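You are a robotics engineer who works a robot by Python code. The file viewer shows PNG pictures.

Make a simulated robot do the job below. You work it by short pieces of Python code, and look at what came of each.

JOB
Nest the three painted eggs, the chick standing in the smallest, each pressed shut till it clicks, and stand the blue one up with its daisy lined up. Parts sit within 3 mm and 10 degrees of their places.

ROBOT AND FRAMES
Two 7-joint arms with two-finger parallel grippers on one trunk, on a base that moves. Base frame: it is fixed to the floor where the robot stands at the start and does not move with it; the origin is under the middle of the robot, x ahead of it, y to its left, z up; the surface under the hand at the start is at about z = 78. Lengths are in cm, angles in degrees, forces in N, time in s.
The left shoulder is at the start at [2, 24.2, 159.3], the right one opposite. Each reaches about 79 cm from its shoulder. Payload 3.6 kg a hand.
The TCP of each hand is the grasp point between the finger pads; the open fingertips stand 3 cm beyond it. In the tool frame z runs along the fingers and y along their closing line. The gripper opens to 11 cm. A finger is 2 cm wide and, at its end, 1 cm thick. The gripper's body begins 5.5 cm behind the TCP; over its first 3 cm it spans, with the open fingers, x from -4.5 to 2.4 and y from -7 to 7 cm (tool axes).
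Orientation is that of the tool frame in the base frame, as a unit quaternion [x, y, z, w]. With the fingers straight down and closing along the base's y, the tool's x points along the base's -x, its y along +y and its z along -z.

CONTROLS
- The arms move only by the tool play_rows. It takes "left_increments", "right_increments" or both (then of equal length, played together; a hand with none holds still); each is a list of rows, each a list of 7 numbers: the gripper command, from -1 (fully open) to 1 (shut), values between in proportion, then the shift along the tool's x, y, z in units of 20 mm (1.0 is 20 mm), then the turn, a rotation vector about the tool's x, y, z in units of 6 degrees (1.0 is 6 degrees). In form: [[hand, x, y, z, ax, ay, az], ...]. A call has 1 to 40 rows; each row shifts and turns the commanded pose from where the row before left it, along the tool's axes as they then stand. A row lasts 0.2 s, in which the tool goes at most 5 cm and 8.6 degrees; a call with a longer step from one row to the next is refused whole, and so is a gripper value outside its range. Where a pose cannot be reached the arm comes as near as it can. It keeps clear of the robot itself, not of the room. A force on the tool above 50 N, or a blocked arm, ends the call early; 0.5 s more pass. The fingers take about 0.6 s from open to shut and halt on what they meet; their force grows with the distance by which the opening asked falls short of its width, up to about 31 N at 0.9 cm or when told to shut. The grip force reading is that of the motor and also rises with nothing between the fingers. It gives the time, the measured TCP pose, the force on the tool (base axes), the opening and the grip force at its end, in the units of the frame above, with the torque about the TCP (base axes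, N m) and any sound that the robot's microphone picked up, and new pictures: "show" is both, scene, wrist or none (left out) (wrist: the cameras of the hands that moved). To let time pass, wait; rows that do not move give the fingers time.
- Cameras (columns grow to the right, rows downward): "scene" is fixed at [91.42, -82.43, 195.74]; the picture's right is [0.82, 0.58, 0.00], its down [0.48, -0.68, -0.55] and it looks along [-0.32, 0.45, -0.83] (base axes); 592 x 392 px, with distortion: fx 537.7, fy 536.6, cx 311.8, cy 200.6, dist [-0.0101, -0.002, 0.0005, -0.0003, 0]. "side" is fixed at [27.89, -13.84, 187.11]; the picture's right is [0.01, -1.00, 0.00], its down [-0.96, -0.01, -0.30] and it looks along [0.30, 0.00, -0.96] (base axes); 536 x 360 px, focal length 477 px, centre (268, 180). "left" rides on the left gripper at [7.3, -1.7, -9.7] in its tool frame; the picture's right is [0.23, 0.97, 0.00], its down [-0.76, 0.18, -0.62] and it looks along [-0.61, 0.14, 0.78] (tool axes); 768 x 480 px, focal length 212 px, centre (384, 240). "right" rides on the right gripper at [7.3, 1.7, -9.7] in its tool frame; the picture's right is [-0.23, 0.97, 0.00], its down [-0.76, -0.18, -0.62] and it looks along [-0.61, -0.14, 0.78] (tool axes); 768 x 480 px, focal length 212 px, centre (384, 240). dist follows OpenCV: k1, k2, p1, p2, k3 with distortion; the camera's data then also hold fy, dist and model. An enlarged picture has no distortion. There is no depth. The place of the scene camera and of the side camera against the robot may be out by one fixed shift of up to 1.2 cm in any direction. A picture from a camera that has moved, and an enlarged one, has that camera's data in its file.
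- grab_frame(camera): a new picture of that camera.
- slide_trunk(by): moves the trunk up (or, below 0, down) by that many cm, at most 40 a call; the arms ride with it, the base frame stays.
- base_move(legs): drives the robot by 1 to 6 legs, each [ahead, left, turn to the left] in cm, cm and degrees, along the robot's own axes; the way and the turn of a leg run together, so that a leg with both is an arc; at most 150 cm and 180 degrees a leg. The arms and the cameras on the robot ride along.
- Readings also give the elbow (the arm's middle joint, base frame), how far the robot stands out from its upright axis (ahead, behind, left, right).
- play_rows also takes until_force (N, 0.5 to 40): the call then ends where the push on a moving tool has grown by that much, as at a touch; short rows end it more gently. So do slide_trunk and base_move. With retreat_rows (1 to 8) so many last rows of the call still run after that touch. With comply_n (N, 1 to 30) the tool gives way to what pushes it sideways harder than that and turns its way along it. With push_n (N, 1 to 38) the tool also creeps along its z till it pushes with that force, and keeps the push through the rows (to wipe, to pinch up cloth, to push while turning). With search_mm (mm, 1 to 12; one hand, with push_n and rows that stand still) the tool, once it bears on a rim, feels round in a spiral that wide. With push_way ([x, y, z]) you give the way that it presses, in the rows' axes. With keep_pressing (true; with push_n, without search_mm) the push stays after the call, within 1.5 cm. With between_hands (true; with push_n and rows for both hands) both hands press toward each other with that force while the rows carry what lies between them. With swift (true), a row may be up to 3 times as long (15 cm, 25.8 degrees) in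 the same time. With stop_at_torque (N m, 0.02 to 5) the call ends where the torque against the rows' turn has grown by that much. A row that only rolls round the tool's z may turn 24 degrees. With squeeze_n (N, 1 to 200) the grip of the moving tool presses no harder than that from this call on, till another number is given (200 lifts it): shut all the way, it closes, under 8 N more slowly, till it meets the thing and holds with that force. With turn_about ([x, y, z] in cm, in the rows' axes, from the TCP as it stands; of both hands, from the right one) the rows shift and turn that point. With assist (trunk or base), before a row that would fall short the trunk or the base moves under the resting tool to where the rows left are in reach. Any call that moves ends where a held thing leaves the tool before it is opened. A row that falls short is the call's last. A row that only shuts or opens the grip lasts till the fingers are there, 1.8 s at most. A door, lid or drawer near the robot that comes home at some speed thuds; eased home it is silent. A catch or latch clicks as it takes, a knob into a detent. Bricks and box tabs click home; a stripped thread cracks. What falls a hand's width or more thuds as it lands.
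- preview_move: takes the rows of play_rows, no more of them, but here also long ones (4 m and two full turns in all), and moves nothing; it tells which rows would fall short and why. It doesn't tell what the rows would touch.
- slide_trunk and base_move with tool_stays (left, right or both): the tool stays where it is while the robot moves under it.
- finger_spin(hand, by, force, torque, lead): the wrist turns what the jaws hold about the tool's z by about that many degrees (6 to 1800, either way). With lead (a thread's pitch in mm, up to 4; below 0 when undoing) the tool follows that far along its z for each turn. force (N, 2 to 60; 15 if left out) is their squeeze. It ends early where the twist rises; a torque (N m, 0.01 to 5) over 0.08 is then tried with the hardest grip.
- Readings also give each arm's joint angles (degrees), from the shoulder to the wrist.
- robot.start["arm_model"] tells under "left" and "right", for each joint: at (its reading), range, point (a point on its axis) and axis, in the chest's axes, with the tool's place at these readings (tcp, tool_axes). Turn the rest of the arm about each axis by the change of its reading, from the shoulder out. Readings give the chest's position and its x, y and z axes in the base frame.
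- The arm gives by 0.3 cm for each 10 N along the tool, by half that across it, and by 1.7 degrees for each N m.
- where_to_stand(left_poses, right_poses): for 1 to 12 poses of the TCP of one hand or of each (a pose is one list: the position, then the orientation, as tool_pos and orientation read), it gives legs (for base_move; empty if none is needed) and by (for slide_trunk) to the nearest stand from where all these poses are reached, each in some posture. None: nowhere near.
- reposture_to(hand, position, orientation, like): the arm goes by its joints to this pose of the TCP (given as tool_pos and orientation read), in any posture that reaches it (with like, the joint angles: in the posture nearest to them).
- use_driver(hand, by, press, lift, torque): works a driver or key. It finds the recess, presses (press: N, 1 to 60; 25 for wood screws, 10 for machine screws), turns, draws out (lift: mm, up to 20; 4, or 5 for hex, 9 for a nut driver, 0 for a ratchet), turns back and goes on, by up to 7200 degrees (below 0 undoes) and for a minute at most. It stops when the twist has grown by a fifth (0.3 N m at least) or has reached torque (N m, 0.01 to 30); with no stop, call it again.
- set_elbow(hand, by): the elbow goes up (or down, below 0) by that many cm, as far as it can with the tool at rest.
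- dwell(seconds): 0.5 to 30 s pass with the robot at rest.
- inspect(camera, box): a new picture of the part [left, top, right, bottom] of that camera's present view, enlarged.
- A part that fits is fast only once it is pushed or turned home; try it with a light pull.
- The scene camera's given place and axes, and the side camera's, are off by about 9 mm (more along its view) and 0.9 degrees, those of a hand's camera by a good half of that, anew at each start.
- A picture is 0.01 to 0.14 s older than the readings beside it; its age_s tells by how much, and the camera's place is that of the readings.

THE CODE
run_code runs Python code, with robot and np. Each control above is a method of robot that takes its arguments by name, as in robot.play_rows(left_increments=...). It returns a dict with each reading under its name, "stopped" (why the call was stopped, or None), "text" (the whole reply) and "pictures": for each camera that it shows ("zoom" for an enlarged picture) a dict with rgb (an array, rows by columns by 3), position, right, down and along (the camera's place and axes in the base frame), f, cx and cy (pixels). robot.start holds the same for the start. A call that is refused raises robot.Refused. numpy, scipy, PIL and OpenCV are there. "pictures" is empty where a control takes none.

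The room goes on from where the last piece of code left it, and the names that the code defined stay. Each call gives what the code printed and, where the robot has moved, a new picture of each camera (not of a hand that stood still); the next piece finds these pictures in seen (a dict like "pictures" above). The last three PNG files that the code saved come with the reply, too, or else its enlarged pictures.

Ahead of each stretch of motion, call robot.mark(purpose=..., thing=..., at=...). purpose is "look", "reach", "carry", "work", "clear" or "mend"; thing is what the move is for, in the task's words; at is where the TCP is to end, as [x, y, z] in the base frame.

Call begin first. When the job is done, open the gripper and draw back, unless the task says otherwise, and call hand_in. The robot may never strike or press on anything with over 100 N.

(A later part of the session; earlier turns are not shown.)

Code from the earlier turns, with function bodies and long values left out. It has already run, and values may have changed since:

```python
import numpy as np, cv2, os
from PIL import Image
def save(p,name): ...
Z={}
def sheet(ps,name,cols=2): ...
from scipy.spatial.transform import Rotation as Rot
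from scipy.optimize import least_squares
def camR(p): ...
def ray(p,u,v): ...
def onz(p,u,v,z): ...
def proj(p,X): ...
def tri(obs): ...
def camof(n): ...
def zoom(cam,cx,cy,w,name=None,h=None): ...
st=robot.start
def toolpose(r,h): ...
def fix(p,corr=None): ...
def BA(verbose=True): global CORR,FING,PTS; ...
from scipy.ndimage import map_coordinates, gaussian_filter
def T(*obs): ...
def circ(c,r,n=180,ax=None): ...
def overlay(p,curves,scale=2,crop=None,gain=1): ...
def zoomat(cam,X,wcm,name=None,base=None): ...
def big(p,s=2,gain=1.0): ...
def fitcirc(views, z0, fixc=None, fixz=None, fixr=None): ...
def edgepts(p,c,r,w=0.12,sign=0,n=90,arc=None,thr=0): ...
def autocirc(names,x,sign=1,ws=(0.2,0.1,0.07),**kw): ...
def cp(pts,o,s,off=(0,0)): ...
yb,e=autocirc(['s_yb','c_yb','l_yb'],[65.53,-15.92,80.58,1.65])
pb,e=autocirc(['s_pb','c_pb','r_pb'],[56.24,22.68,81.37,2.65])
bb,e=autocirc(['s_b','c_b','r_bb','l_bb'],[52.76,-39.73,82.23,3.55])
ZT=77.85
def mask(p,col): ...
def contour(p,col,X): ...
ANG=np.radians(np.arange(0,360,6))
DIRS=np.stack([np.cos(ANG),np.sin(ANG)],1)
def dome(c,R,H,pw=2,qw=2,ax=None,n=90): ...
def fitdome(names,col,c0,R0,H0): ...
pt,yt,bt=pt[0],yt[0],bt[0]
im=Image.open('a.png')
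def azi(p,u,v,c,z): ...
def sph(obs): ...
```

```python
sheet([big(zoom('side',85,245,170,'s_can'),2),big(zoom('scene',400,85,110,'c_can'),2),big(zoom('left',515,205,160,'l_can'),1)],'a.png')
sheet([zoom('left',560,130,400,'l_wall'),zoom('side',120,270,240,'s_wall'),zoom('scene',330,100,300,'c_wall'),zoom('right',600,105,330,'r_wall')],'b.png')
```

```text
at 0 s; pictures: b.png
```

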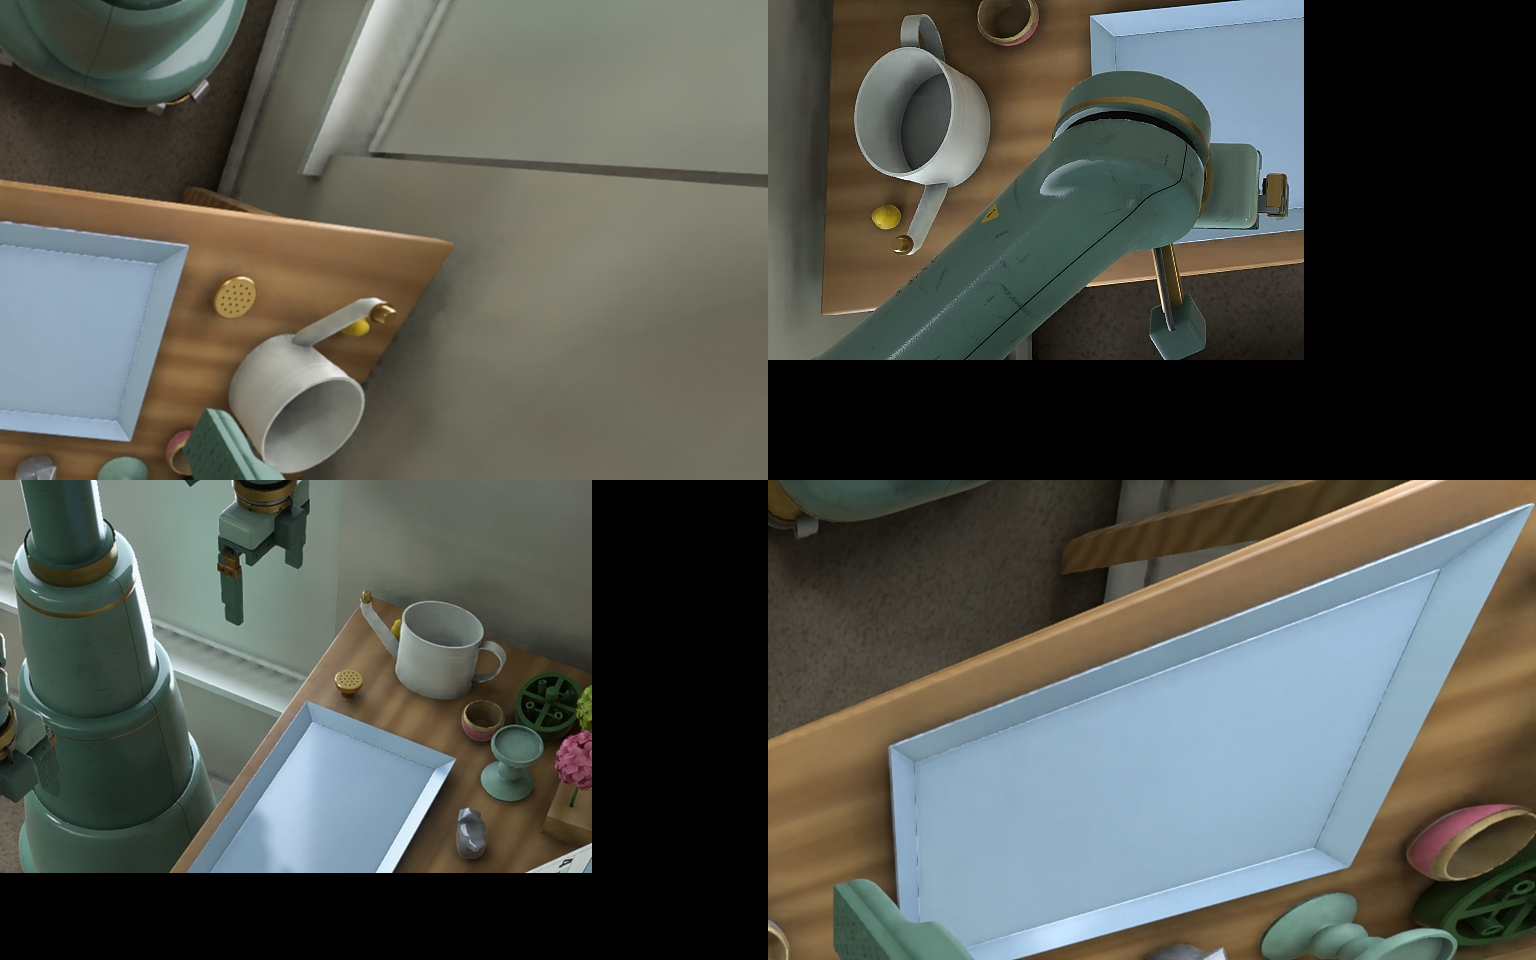

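View /workdir/runs/start0/a.png

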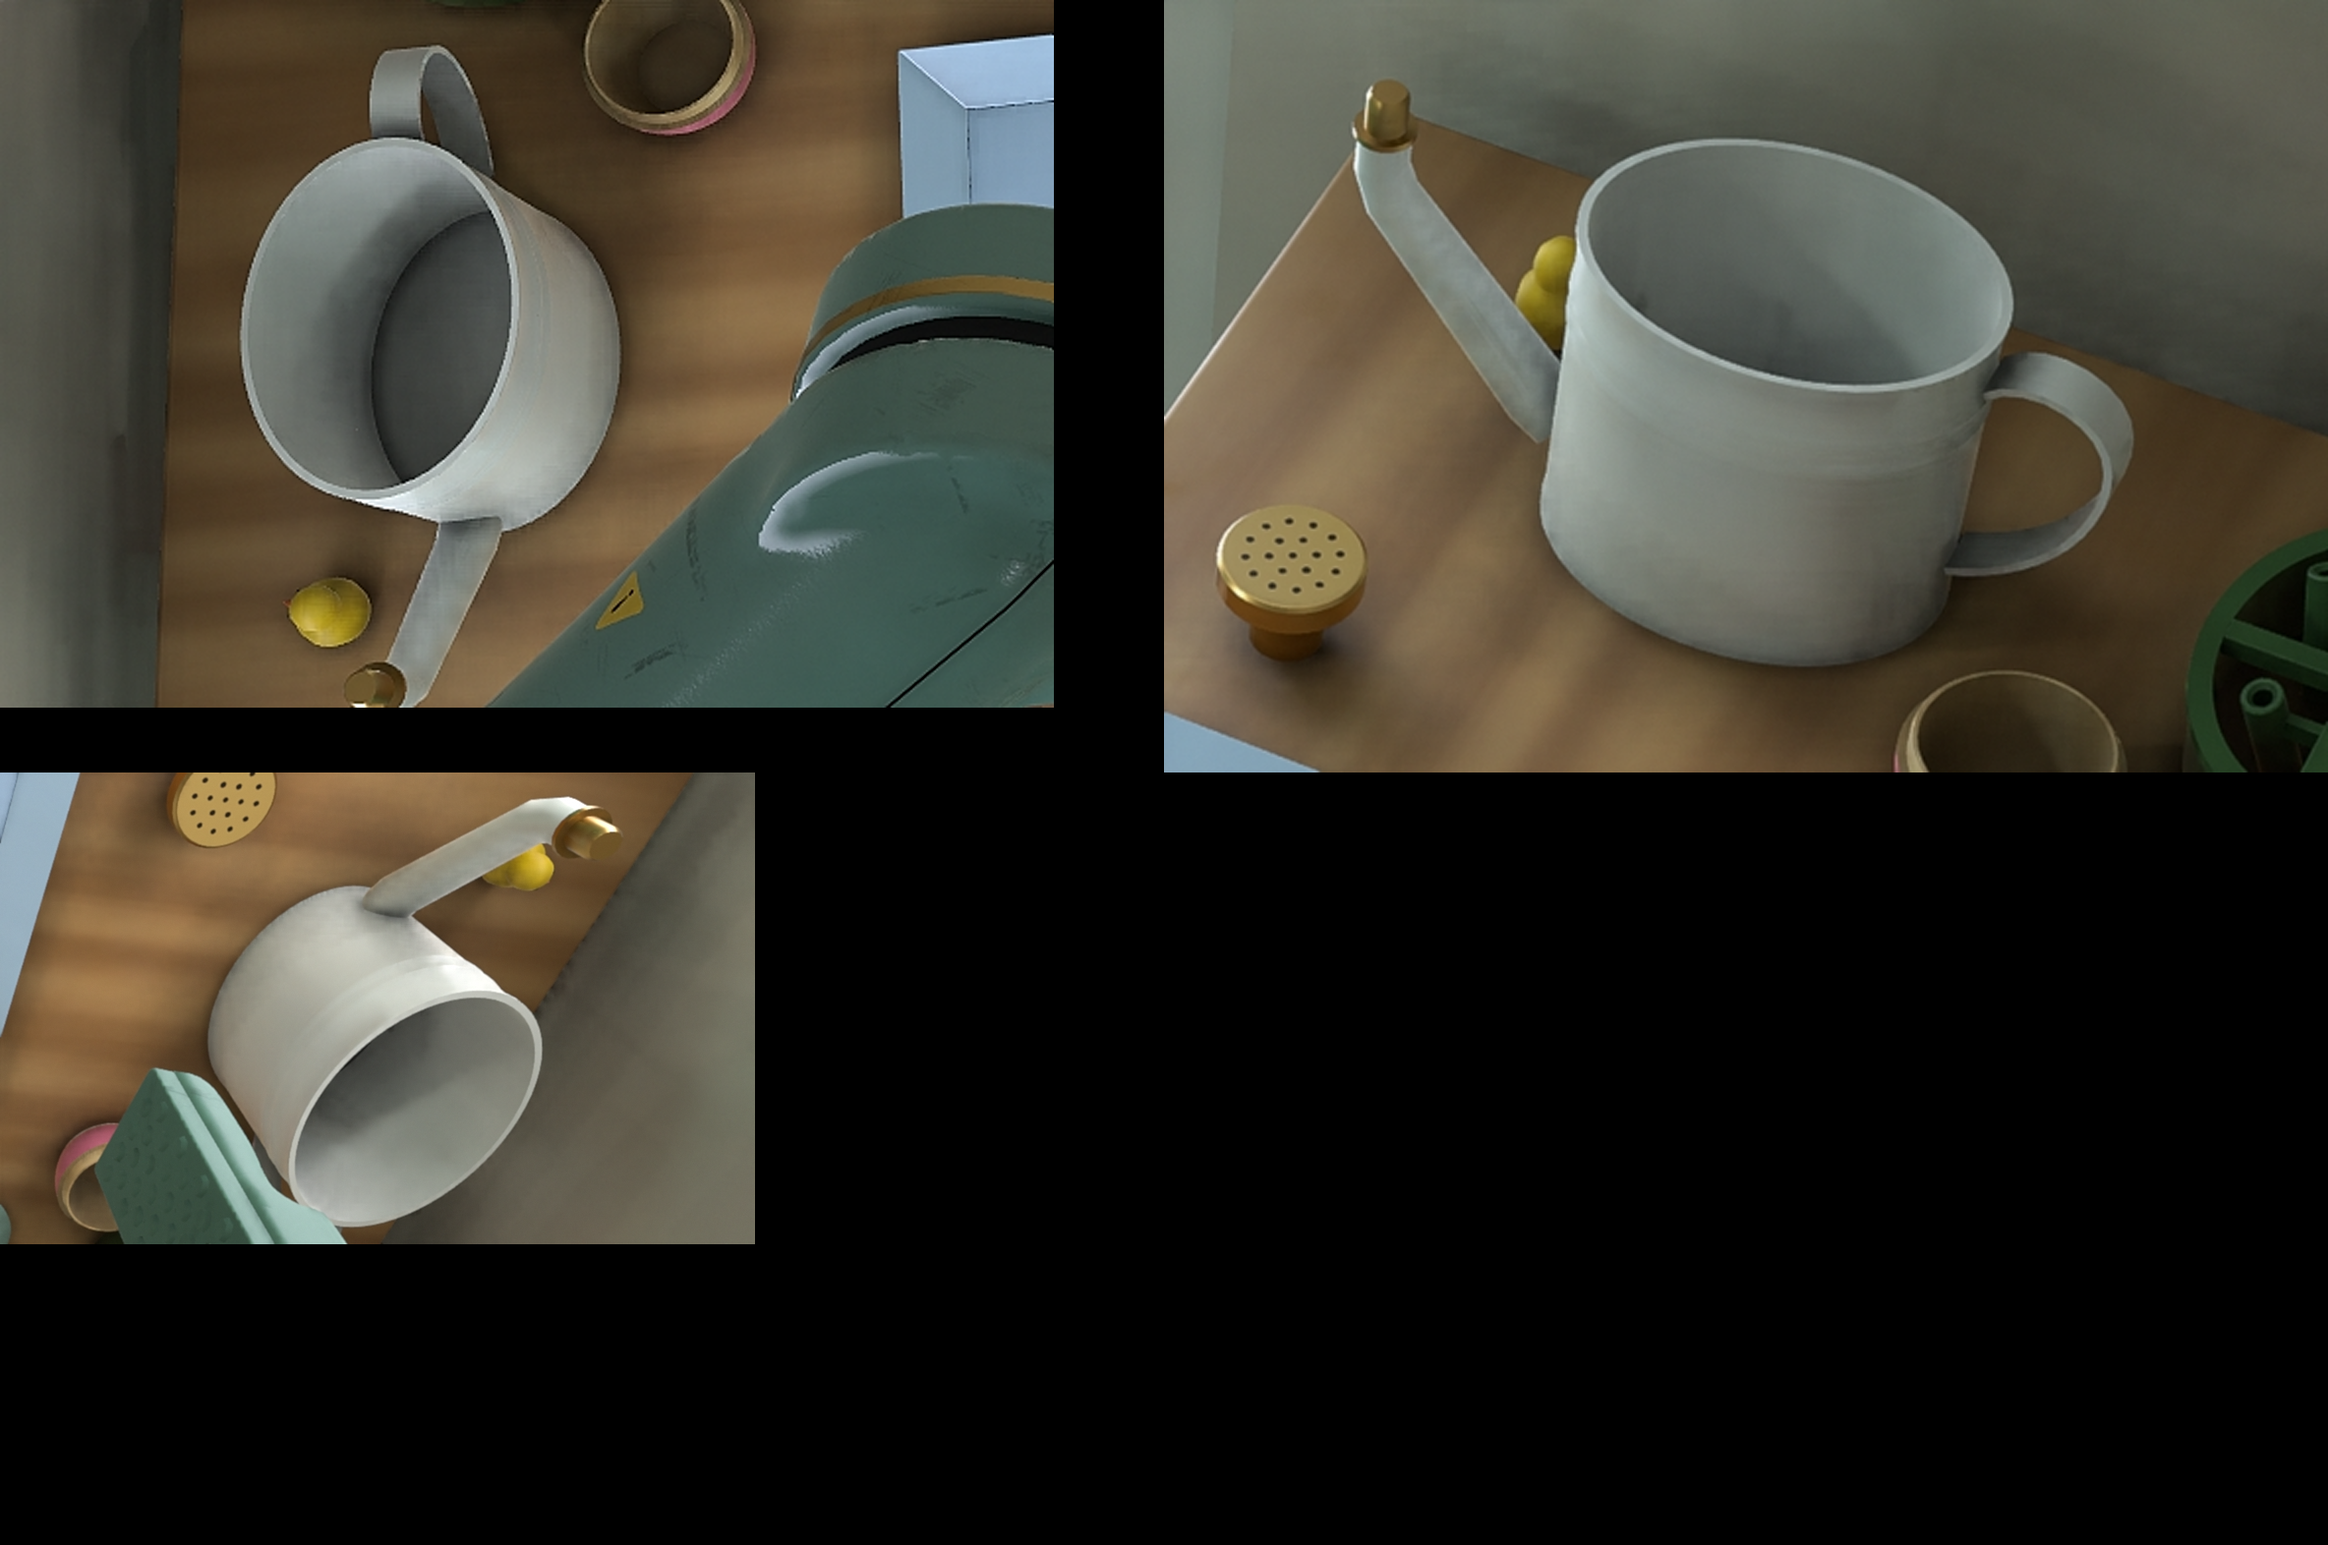

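```python
k=2368/2362
def cpp(pts,off,s): return [((u*k-off[0]+.5)/s-.5,(v*k-off[1]+.5)/s-.5) for u,v in pts]
V=[('s_can',cpp([(245,340),(527,300),(400,139),(365,506),(290,200),(490,185),(275,455),(480,445)],(0,0),2)),
   ('c_can',cpp([(1599,232),(2043,305),(1755,140),(1885,398),(1700,355),(1950,197),(1630,172),(2005,368)],(1184,0),2)),
   ('l_can',cpp([(293,1185),(550,1065),(485,1005),(355,1245)],(0,786),1))]
rs=[ray(fix(Z[n]),u,v) for n,pts in V for u,v in pts]
def res(x):
    out=[]
    for o,d in rs:
        X=(o+d*(x[2]-o[2])/d[2])[:2]-x[:2];c,s=np.cos(x[5]),np.sin(x[5]);a=c*X[0]+s*X[1];b=-s*X[0]+c*X[1]
        out.append((np.hypot(a/x[3],b/x[4])-1)*5)
    return out
s=least_squares(res,[45,28,88,6,4.5,.1]);can=s.x;print('can',can,np.abs(s.fun).max())
print('table edge',[onz(fix(Z['s_can']),u/2,v/2,ZT) for u,v in [(185,2),(159,715)]],T(('s5',206,922-720),('l5',1214-768,714-480)))
print('front edge',onz(fix(Z['s3']),530,660-360,ZT),onz(fix(Z['s5']),420,903-720,ZT))
print('skirting',[onz(fix(Z['l_wall']),u,v,0) for u,v in [(268,2),(219,190)]],[onz(fix(Z['r_wall']),u-768,v-480,0) for u,v in [(1121,482),(1104,600)]])
# window edge: vertical line
def vline(obs):
    A=[];b=[]
    for n,u,v in obs:
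        o,d=ray(fix(Z[n]),u,v);nn=np.array([-d[1],d[0]]);nn/=np.linalg.norm(nn);A.append(nn);b.append(nn@o[:2])
    x=np.linalg.lstsq(np.array(A),np.array(b),rcond=None)[0];return x,np.array(A)@x-b
print('window edge',vline([('l_wall',331,155),('l_wall',760,187),('c_wall',338,10),('c_wall',333,160)]))
print('rose',T(('c11',899-592,951-786),('l_can',228*k,811*k-786)))
print('spout base',T(('s_can',478/2,535/2),('l_can',392*k,918*k-786)),'bend',T(('s_can',418/2,695/2),('c_can',(1412*k-1184)/2,198/2),('l_can',545*k,832*k-786)))
print('handle',T(('s_can',420/2,48/2),('c_can',(2155*k-1184)/2,470/2)),T(('s_can',402/2,105/2),('c_can',(2065*k-1184)/2,378/2)))
print('frog knob',T(('s12',773-536,541-360),('c_pb',1118-592,101)))
print('frog tubes',T(('s12',877-536,613-360),('c_pb',1044-592,146)),T(('s12',878-536,480-360),('c_pb',1137-592,180)),T(('s12',704-536,629-360),('c_pb',1084-592,71)))
print('frog rim',T(('s12',797-536,685-360),('c_pb',1021-592,105)),T(('s12',972-536,545-360),('c_pb',1072-592,208)))
sheet([big(zoom('side',110,120,200,'s_fl'),2),big(zoom('scene',480,135,160,'c_fl'),2)],'a.png',1)
```

```text
can [44.815 28.415 88.335  6.134  4.608  0.122] 0.14244604356003832
table edge [array([58.5  , 42.235, 77.85 ]), array([32.572, 38.836, 77.85 ])] (array([26.48, 38.17, 77.6 ]), [0.04, 0.04])
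front edge [ 35.395 -32.637  77.85 ] [26.977 32.945 77.85 ]
skirting [array([-3.746, 34.341,  0.   ]), array([28.507, 40.596,  0.   ])] [array([23.809, 39.376,  0.   ]), array([39.788, 41.532,  0.   ])]
window edge (array([19.846, 38.765]), array([ 0.034, -0.041, -0.404,  0.41 ]))
rose (array([36.07, 17.65, 81.  ]), [0.02, 0.02])
spout base (array([38.79, 27.75, 79.93]), [0.01, 0.01]) bend (array([33.04, 26.79, 85.87]), [0.1, 0.08, 0.07])
handle (array([54.84, 29.88, 85.41]), [0.06, 0.06]) (array([52.13, 29.07, 87.92]), [0.12, 0.12])
frog knob (array([62.71, 30.75, 83.12]), [0.0, 0.0])
frog tubes (array([60.92, 27.84, 81.68]), [0.01, 0.01]) (array([65.21, 28.33, 81.76]), [0.03, 0.03]) (array([60.27, 33.05, 81.65]), [0.05, 0.05])
frog rim (array([58.74, 30.24, 80.94]), [0.06, 0.06]) (array([63.44, 25.48, 81.28]), [0.14, 0.14])
at 0 s; pictures: a.png
```

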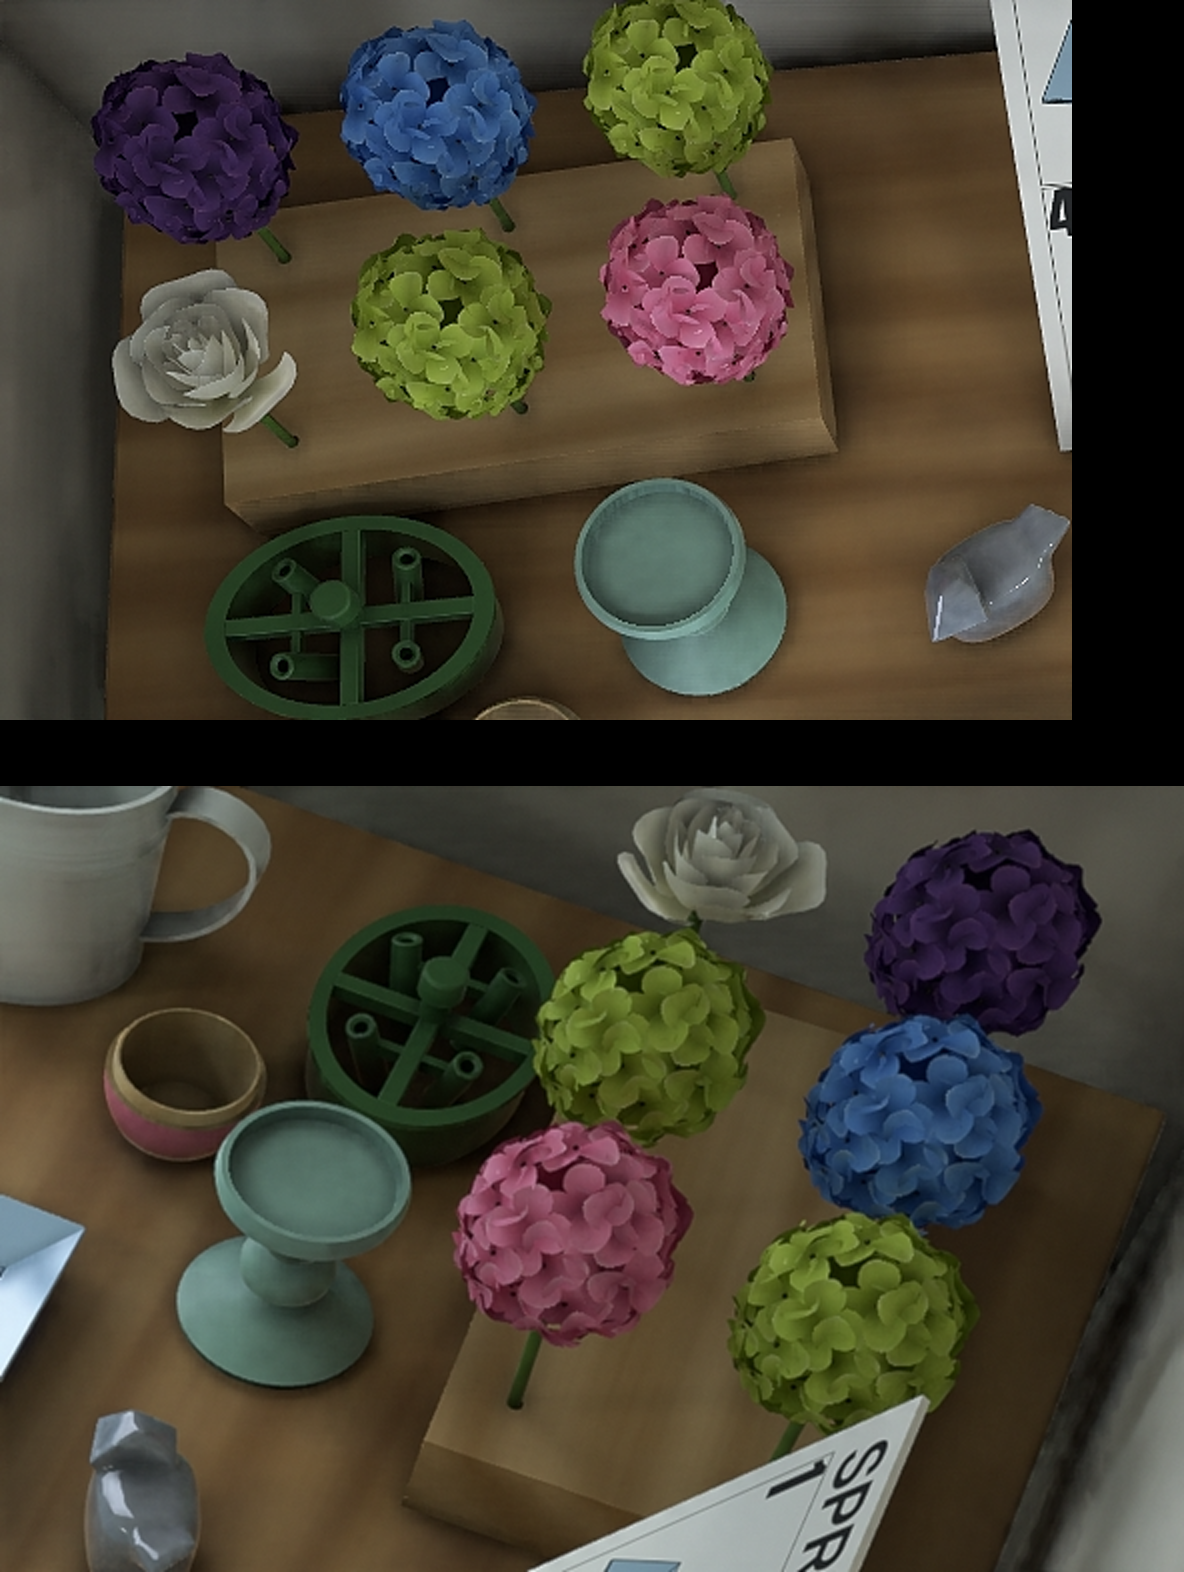

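```python
def T2(a,b): return T(('s_fl',a[0]/2,a[1]/2),('c_fl',b[0]/2,(b[1]-786)/2))
print('holder top',T2((657,554),(315,1170)),'base',T2((704,617),(276,1307)))
print(fitcirc([(Z['s_fl'],[(575/2,555/2),(665/2,478/2),(738/2,550/2),(650/2,630/2)]),(Z['c_fl'],[(217/2,(1165-786)/2),(411/2,(1178-786)/2),(305/2,(1101-786)/2),(320/2,(1240-786)/2)])],86))
for n,a,b in [('pinkfl',(697,290),(571,1233)),('greenfl',(451,324),(648,1037)),('rose',(203,350),(722,850)),('green2',(678,82),(853,1322)),('bird',(955,600),(133,1435))]: print(n,T2(a,b))
print('candle',T(('s_yb',131,453-360),('c_yb',408,483-393)))
print(fitcirc([(Z['s_yb'],[(52,462-360),(204,462-360),(128,389-360),(128,532-360)]),(Z['c_yb'],[(339,487-393),(477,492-393),(405,429-393)])],83))
print('wall corner',vline([('s_fl',10/2,62/2),('s_fl',90/2,138/2)]))
sheet([zoom('scene',150,130,220,'c_grip'),zoom('side',190,280,220,'s_grip'),zoom('side',470,295,130,'s_gripr'),zoom('scene',300,50,150,'c_gripl')],'a.png')
im=Image.open('a.png');im.resize((im.width*2,im.height*2),Image.BICUBIC).save('a.png')
```

```text
holder top (array([64.07, 16.18, 86.19]), [0.01, 0.01]) base (array([64.05, 16.22, 78.21]), [0.06, 0.06])
(array([64.11 , 16.214, 86.191,  3.382]), 0.08012369733998109)
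pinkfl (array([73.85, 14.27, 91.14]), [0.01, 0.01])
greenfl (array([72.07, 24.11, 91.21]), [0.02, 0.02])
rose (array([70.39, 33.66, 91.82]), [0.01, 0.01])
green2 (array([83.37, 15.97, 91.33]), [0.05, 0.05])
bird (array([63.66,  4.35, 82.51]), [0.11, 0.11])
candle (array([67.87, -9.79, 83.55]), [0.02, 0.02])
(array([67.816, -9.652, 83.077,  2.653]), 0.0171976204219894)
wall corner (array([ 27.894, -13.846]), array([0., 0.]))
at 0 s; pictures: none, as the robot has not moved
```

View /workdir/runs/start0/a.png

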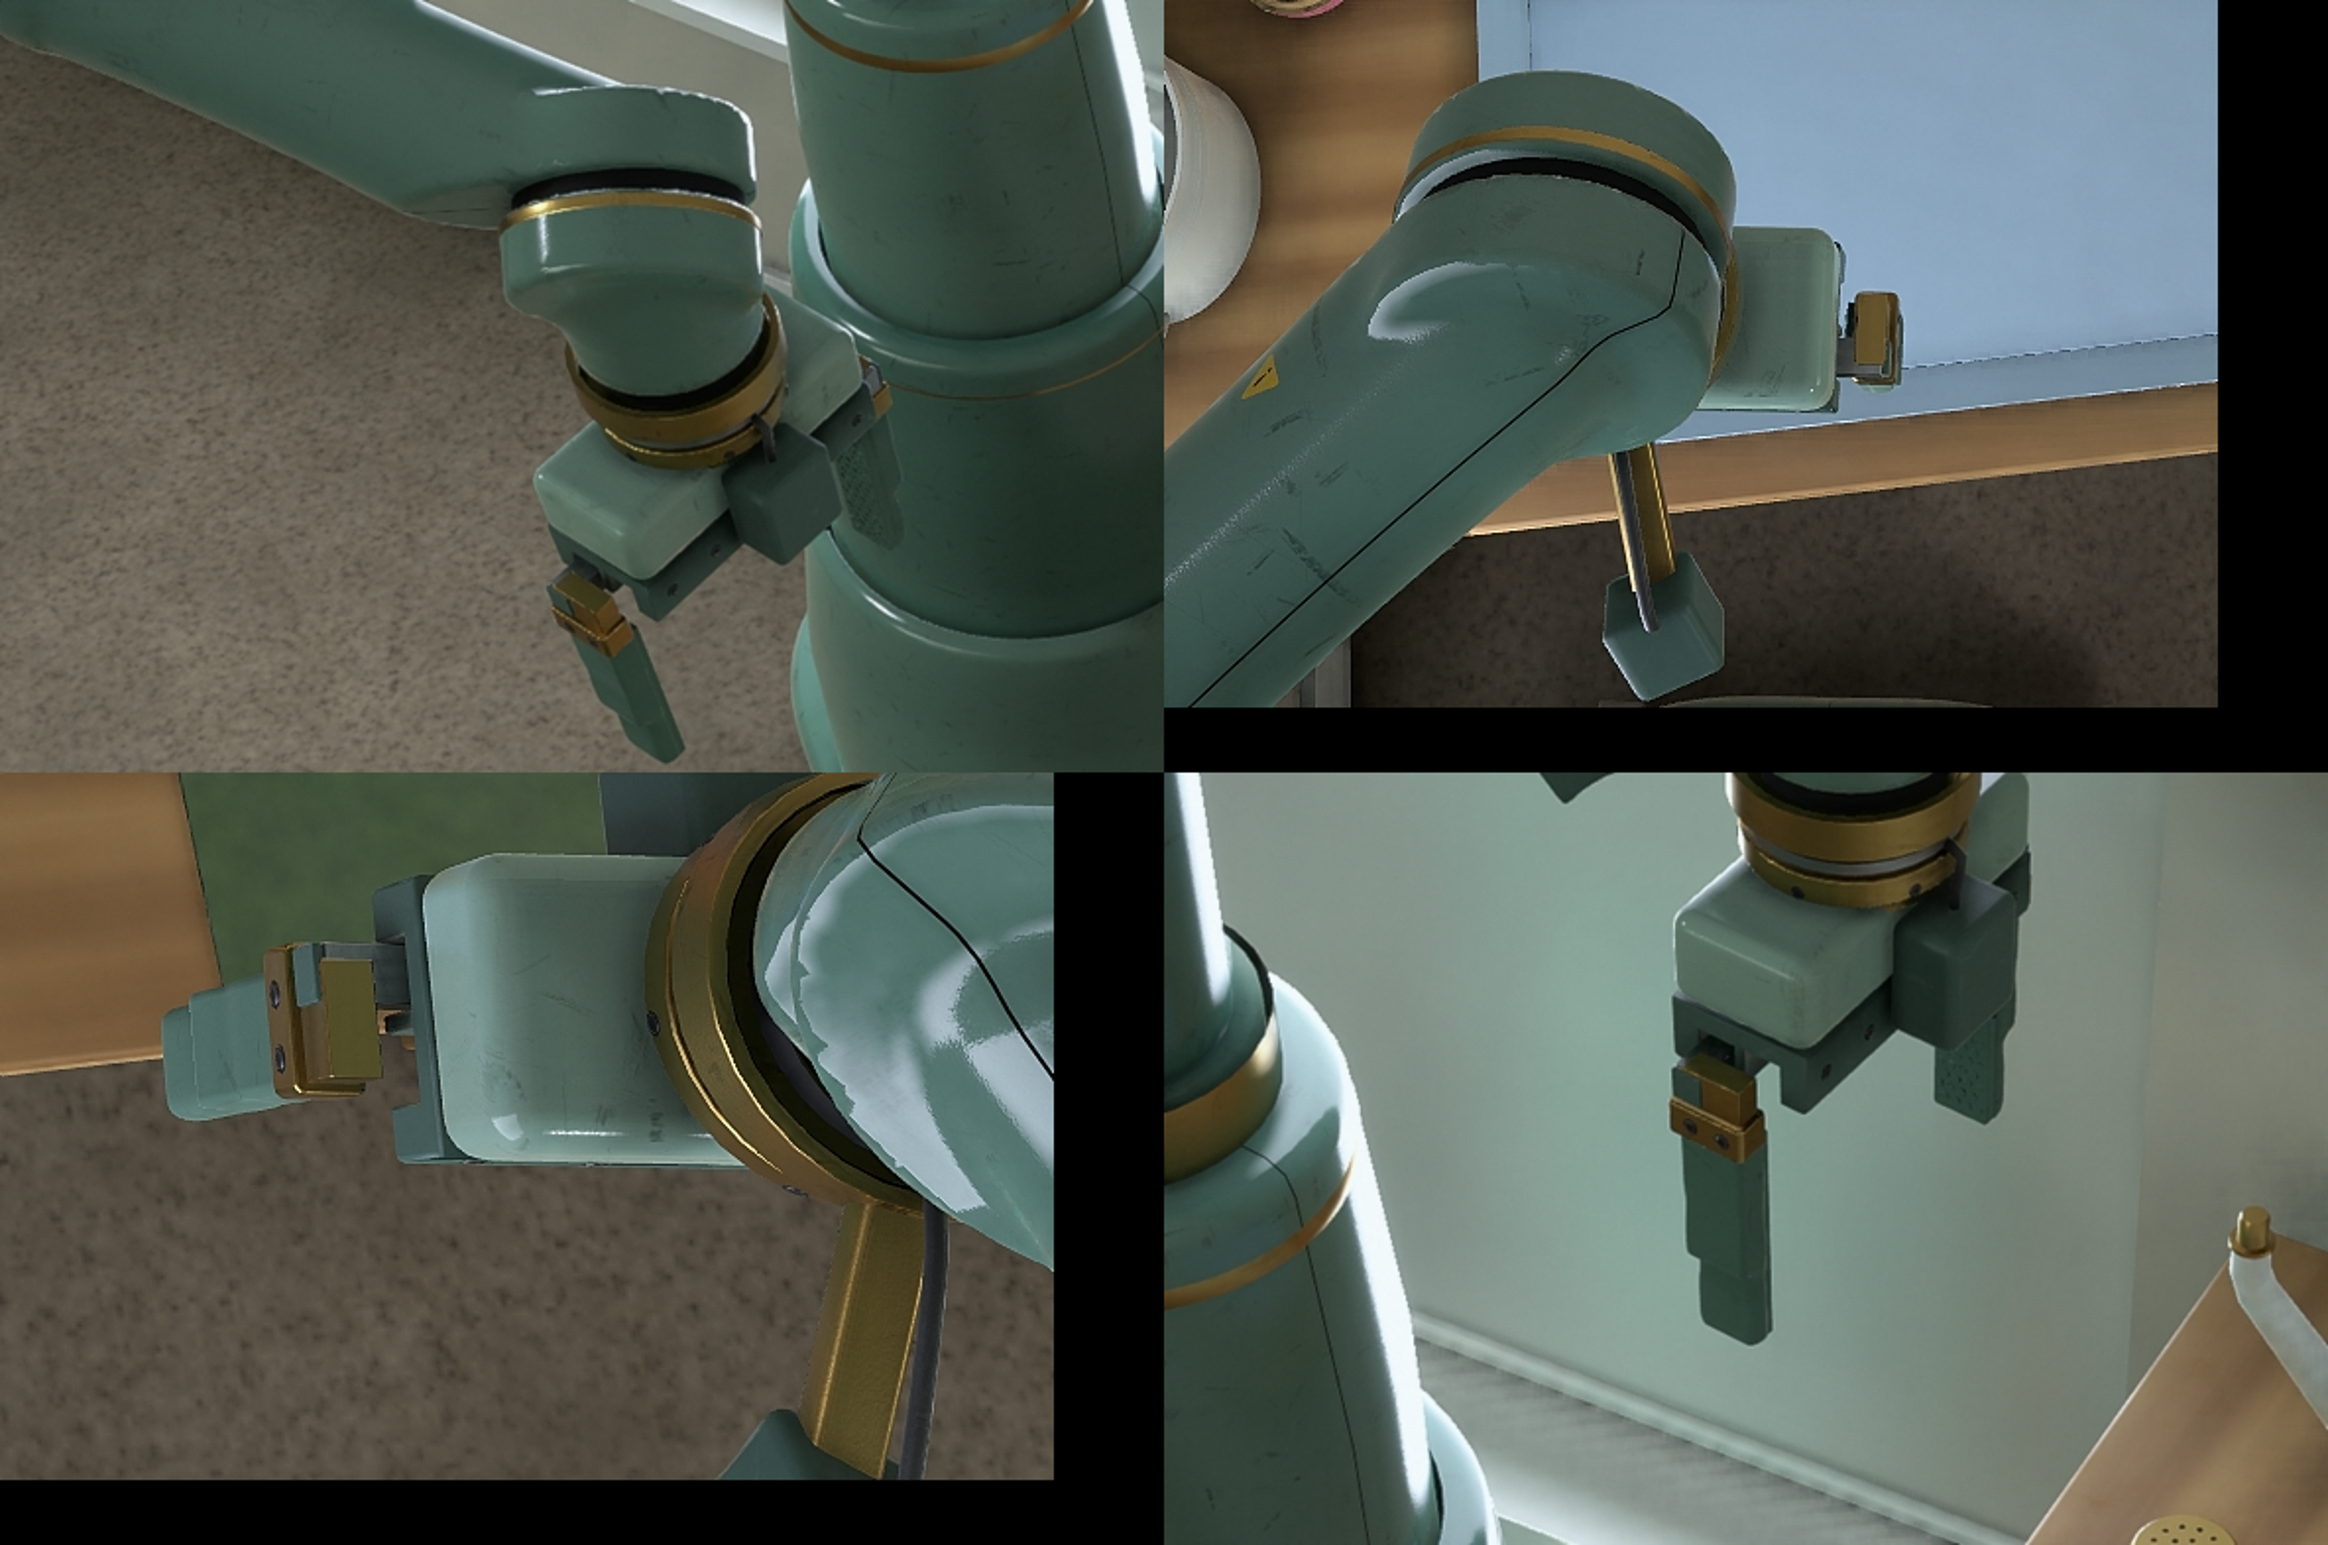

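```python
RD=Rot.from_quat([0,1,0,0])
def ori(yaw,tilt=0,tdir=0):
    # tilt: the wrist leans toward azimuth tdir (deg)
    ax=np.array([-np.sin(np.radians(tdir)),np.cos(np.radians(tdir)),0])
    return Rot.from_rotvec(ax*np.radians(tilt))*Rot.from_euler('z',yaw,degrees=True)*RD
def pose(p,R): return [float(a) for a in list(p)+list(R.as_quat())]
CH=np.array([35.8,32.63])
def wts(L=None,R=None):
    kw={}
    if L: kw['left_poses']=L
    if R: kw['right_poses']=R
    r=robot.where_to_stand(**kw);return r['text']
print('chick',wts([pose([*CH,83],ori(90))]))
print('chick-90',wts([pose([*CH,83],ori(-90))]))
print('yb L',wts([pose([65.5,-15.9,83.8],ori(0))]))
print('yt R',wts(None,[pose([79.5,-47.2,82],ori(0))]))
print('yt,yb R',wts(None,[pose([79.5,-47.2,82],ori(0)),pose([65.5,-15.9,84],ori(0))]))
print('all',wts([pose([*CH,83],ori(90)),pose([65.5,-15.9,83.8],ori(0))],[pose([79.5,-47.2,82],ori(0)),pose([65.5,-15.9,84],ori(0)),pose([55,-51,82],ori(0)),pose([52,-40,86],ori(0))]))
print('all+pb R',wts([pose([*CH,83],ori(90)),pose([65.5,-15.9,83.8],ori(0))],[pose([79.5,-47.2,82],ori(0)),pose([65.5,-15.9,84],ori(0)),pose([56.2,22.5,85],ori(45)),pose([55,-51,82],ori(0)),pose([52,-40,86],ori(0))]))
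print('pb R',wts(None,[pose([56.2,22.5,85],ori(45))]))
def boxpts(lo,hi,step=.4,edges=False):
    g=[np.linspace(a,b,max(2,int((b-a)/step)+1)) for a,b in zip(lo,hi)]
    P=np.stack(np.meshgrid(*g,indexing='ij'),-1).reshape(-1,3)
    n=(np.isclose(P,lo)|np.isclose(P,hi)).sum(1)
    return P[n>=(2 if edges else 1)]
def gripmodel(hand,w,edges=False,step=.4):
    B=lambda a,b:boxpts(a,b,step,edges)
    parts=[B([-2.4,-5.9,-10.3],[2.4,5.9,-5.5]),B([-4.5,-2,-10.3],[-2.4,2,-6.8])]
    for s in(1,-1):
        for a,b in [([-1,w/2,0.9],[1,w/2+1,3.02]),([-1,w/2,-3.6],[1,w/2+1.45,0.9]),([-1.2,w/2,-6],[1.2,w/2+1.7,-3.6])]:
            parts.append(B(a,b)*[1,s,1])
    parts+= [np.concatenate([circ([0,0,z],3.7,50) for z in np.arange(-10.3,-14,-.8)])]
    sy=-1 if hand=='left' else 1
    Rc=np.array([[-sy*.227,.974,0],[-.761,-sy*.178,-.623],[-.607,-sy*.141,.782]]).T
    parts.append(B([-1.3,-1.3,-2.6],[1.3,1.3,0.1])@Rc.T+[7.3,sy*1.7,-9.7])
    return parts
ims=[]
for n,h in [('c_grip','right'),('s_grip','left'),('s_gripr','right'),('c_gripl','left')]:
    t,R=toolpose(st,h)
    ims.append(overlay(Z[n],[t+R.apply(p) for p in gripmodel(h,11,True,.15)],1.6))
sheet(ims,'m.png')
```

```text
chick legs: []
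by: -30.0
chick-90 legs: []
by: -30.0
yb L legs: [[15.0, -15.0, 0.0]]
by: -50.0
yt R legs: [[22.5, -15.0, 0.0], [0.0, 0.0, 15.0]]
by: -40.0
yt,yb R legs: [[22.5, -15.0, 0.0], [0.0, 0.0, 15.0]]
by: -40.0
all legs: [[22.5, -30.0, 0.0], [0.0, 0.0, 15.0]]
by: -40.0
all+pb R legs: None
by: None
pb R legs: [[7.5, 7.5, 0.0], [0.0, 0.0, 15.0]]
by: -50.0
at 0 s; pictures: scene, side, m.png
```

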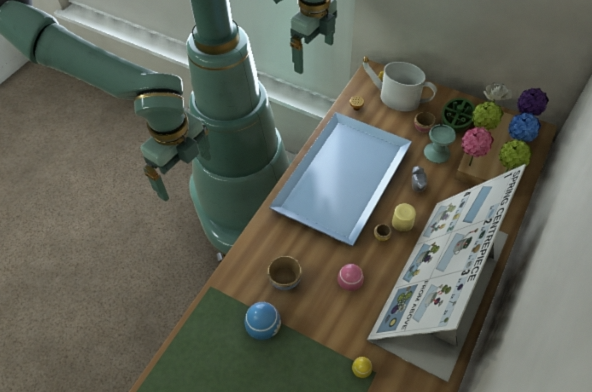

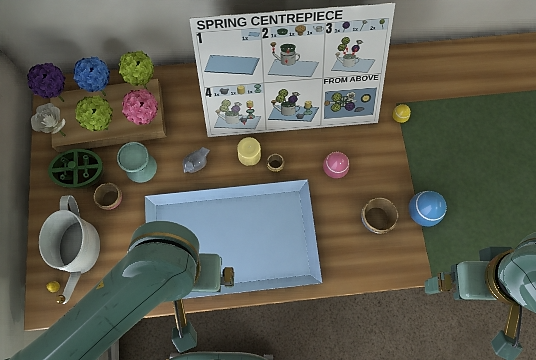

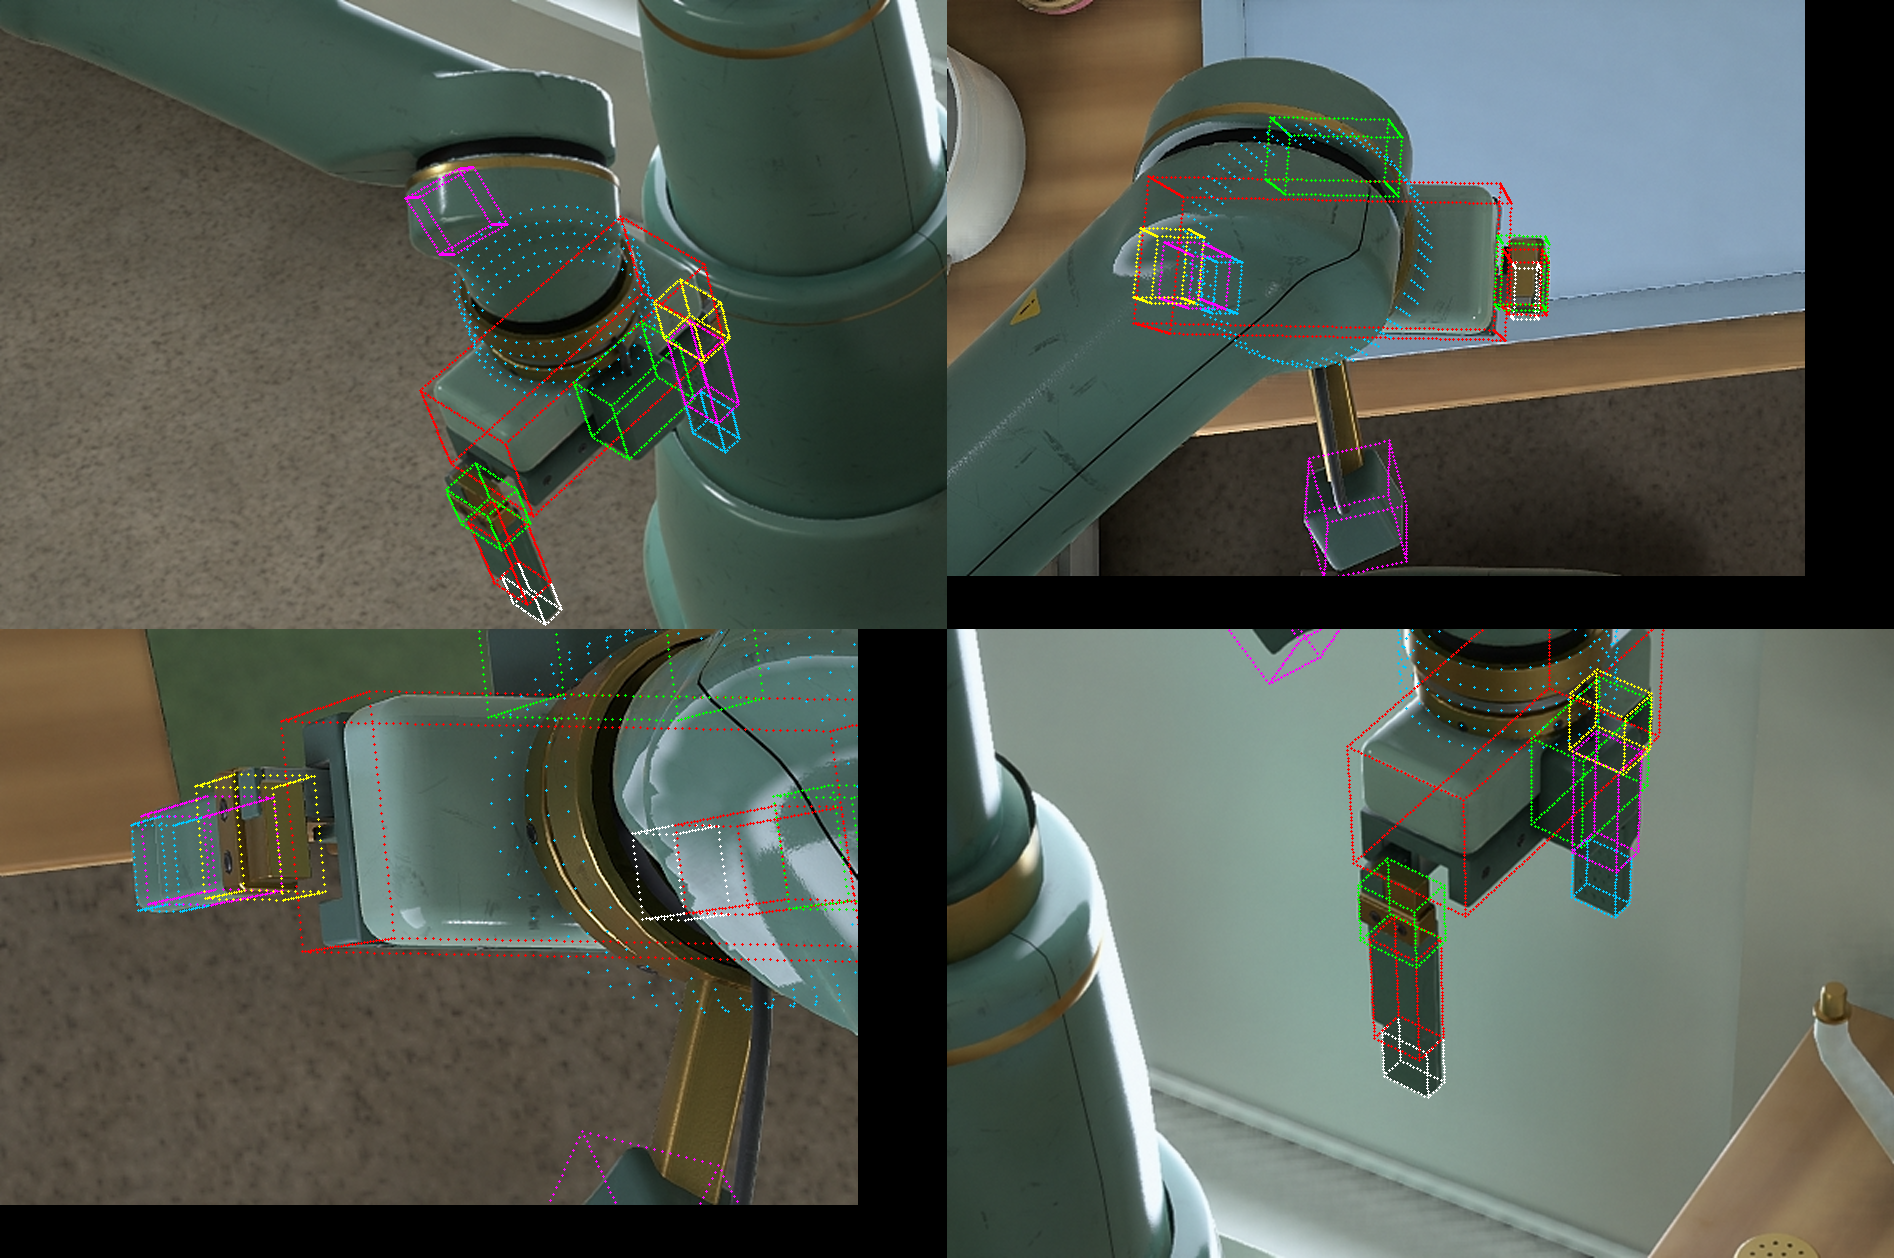

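```python
zoom('scene',225,140,420,'c_col');zoom('left',400,80,256,'l_base');zoom('right',470,80,256,'r_base');zoom('right',290,170,200,'r_leg')
c=np.array([0.29,0.23])
sheet([overlay(Z['c_col'],[circ([*c,z],10,120) for z in (40,60,77.85,100,120)],2.5)],'a.png',1)
sheet([overlay(Z['l_base'],[circ([*c,0],27,120),circ([*c,20],27,120)],1.3),big(Z['r_base'],1.3),big(Z['r_leg'],1.3),big(zoom('left',140,90,280,'l_leg'),1.3)],'b.png')
```

```text
at 0 s; pictures: a.png, b.png
```

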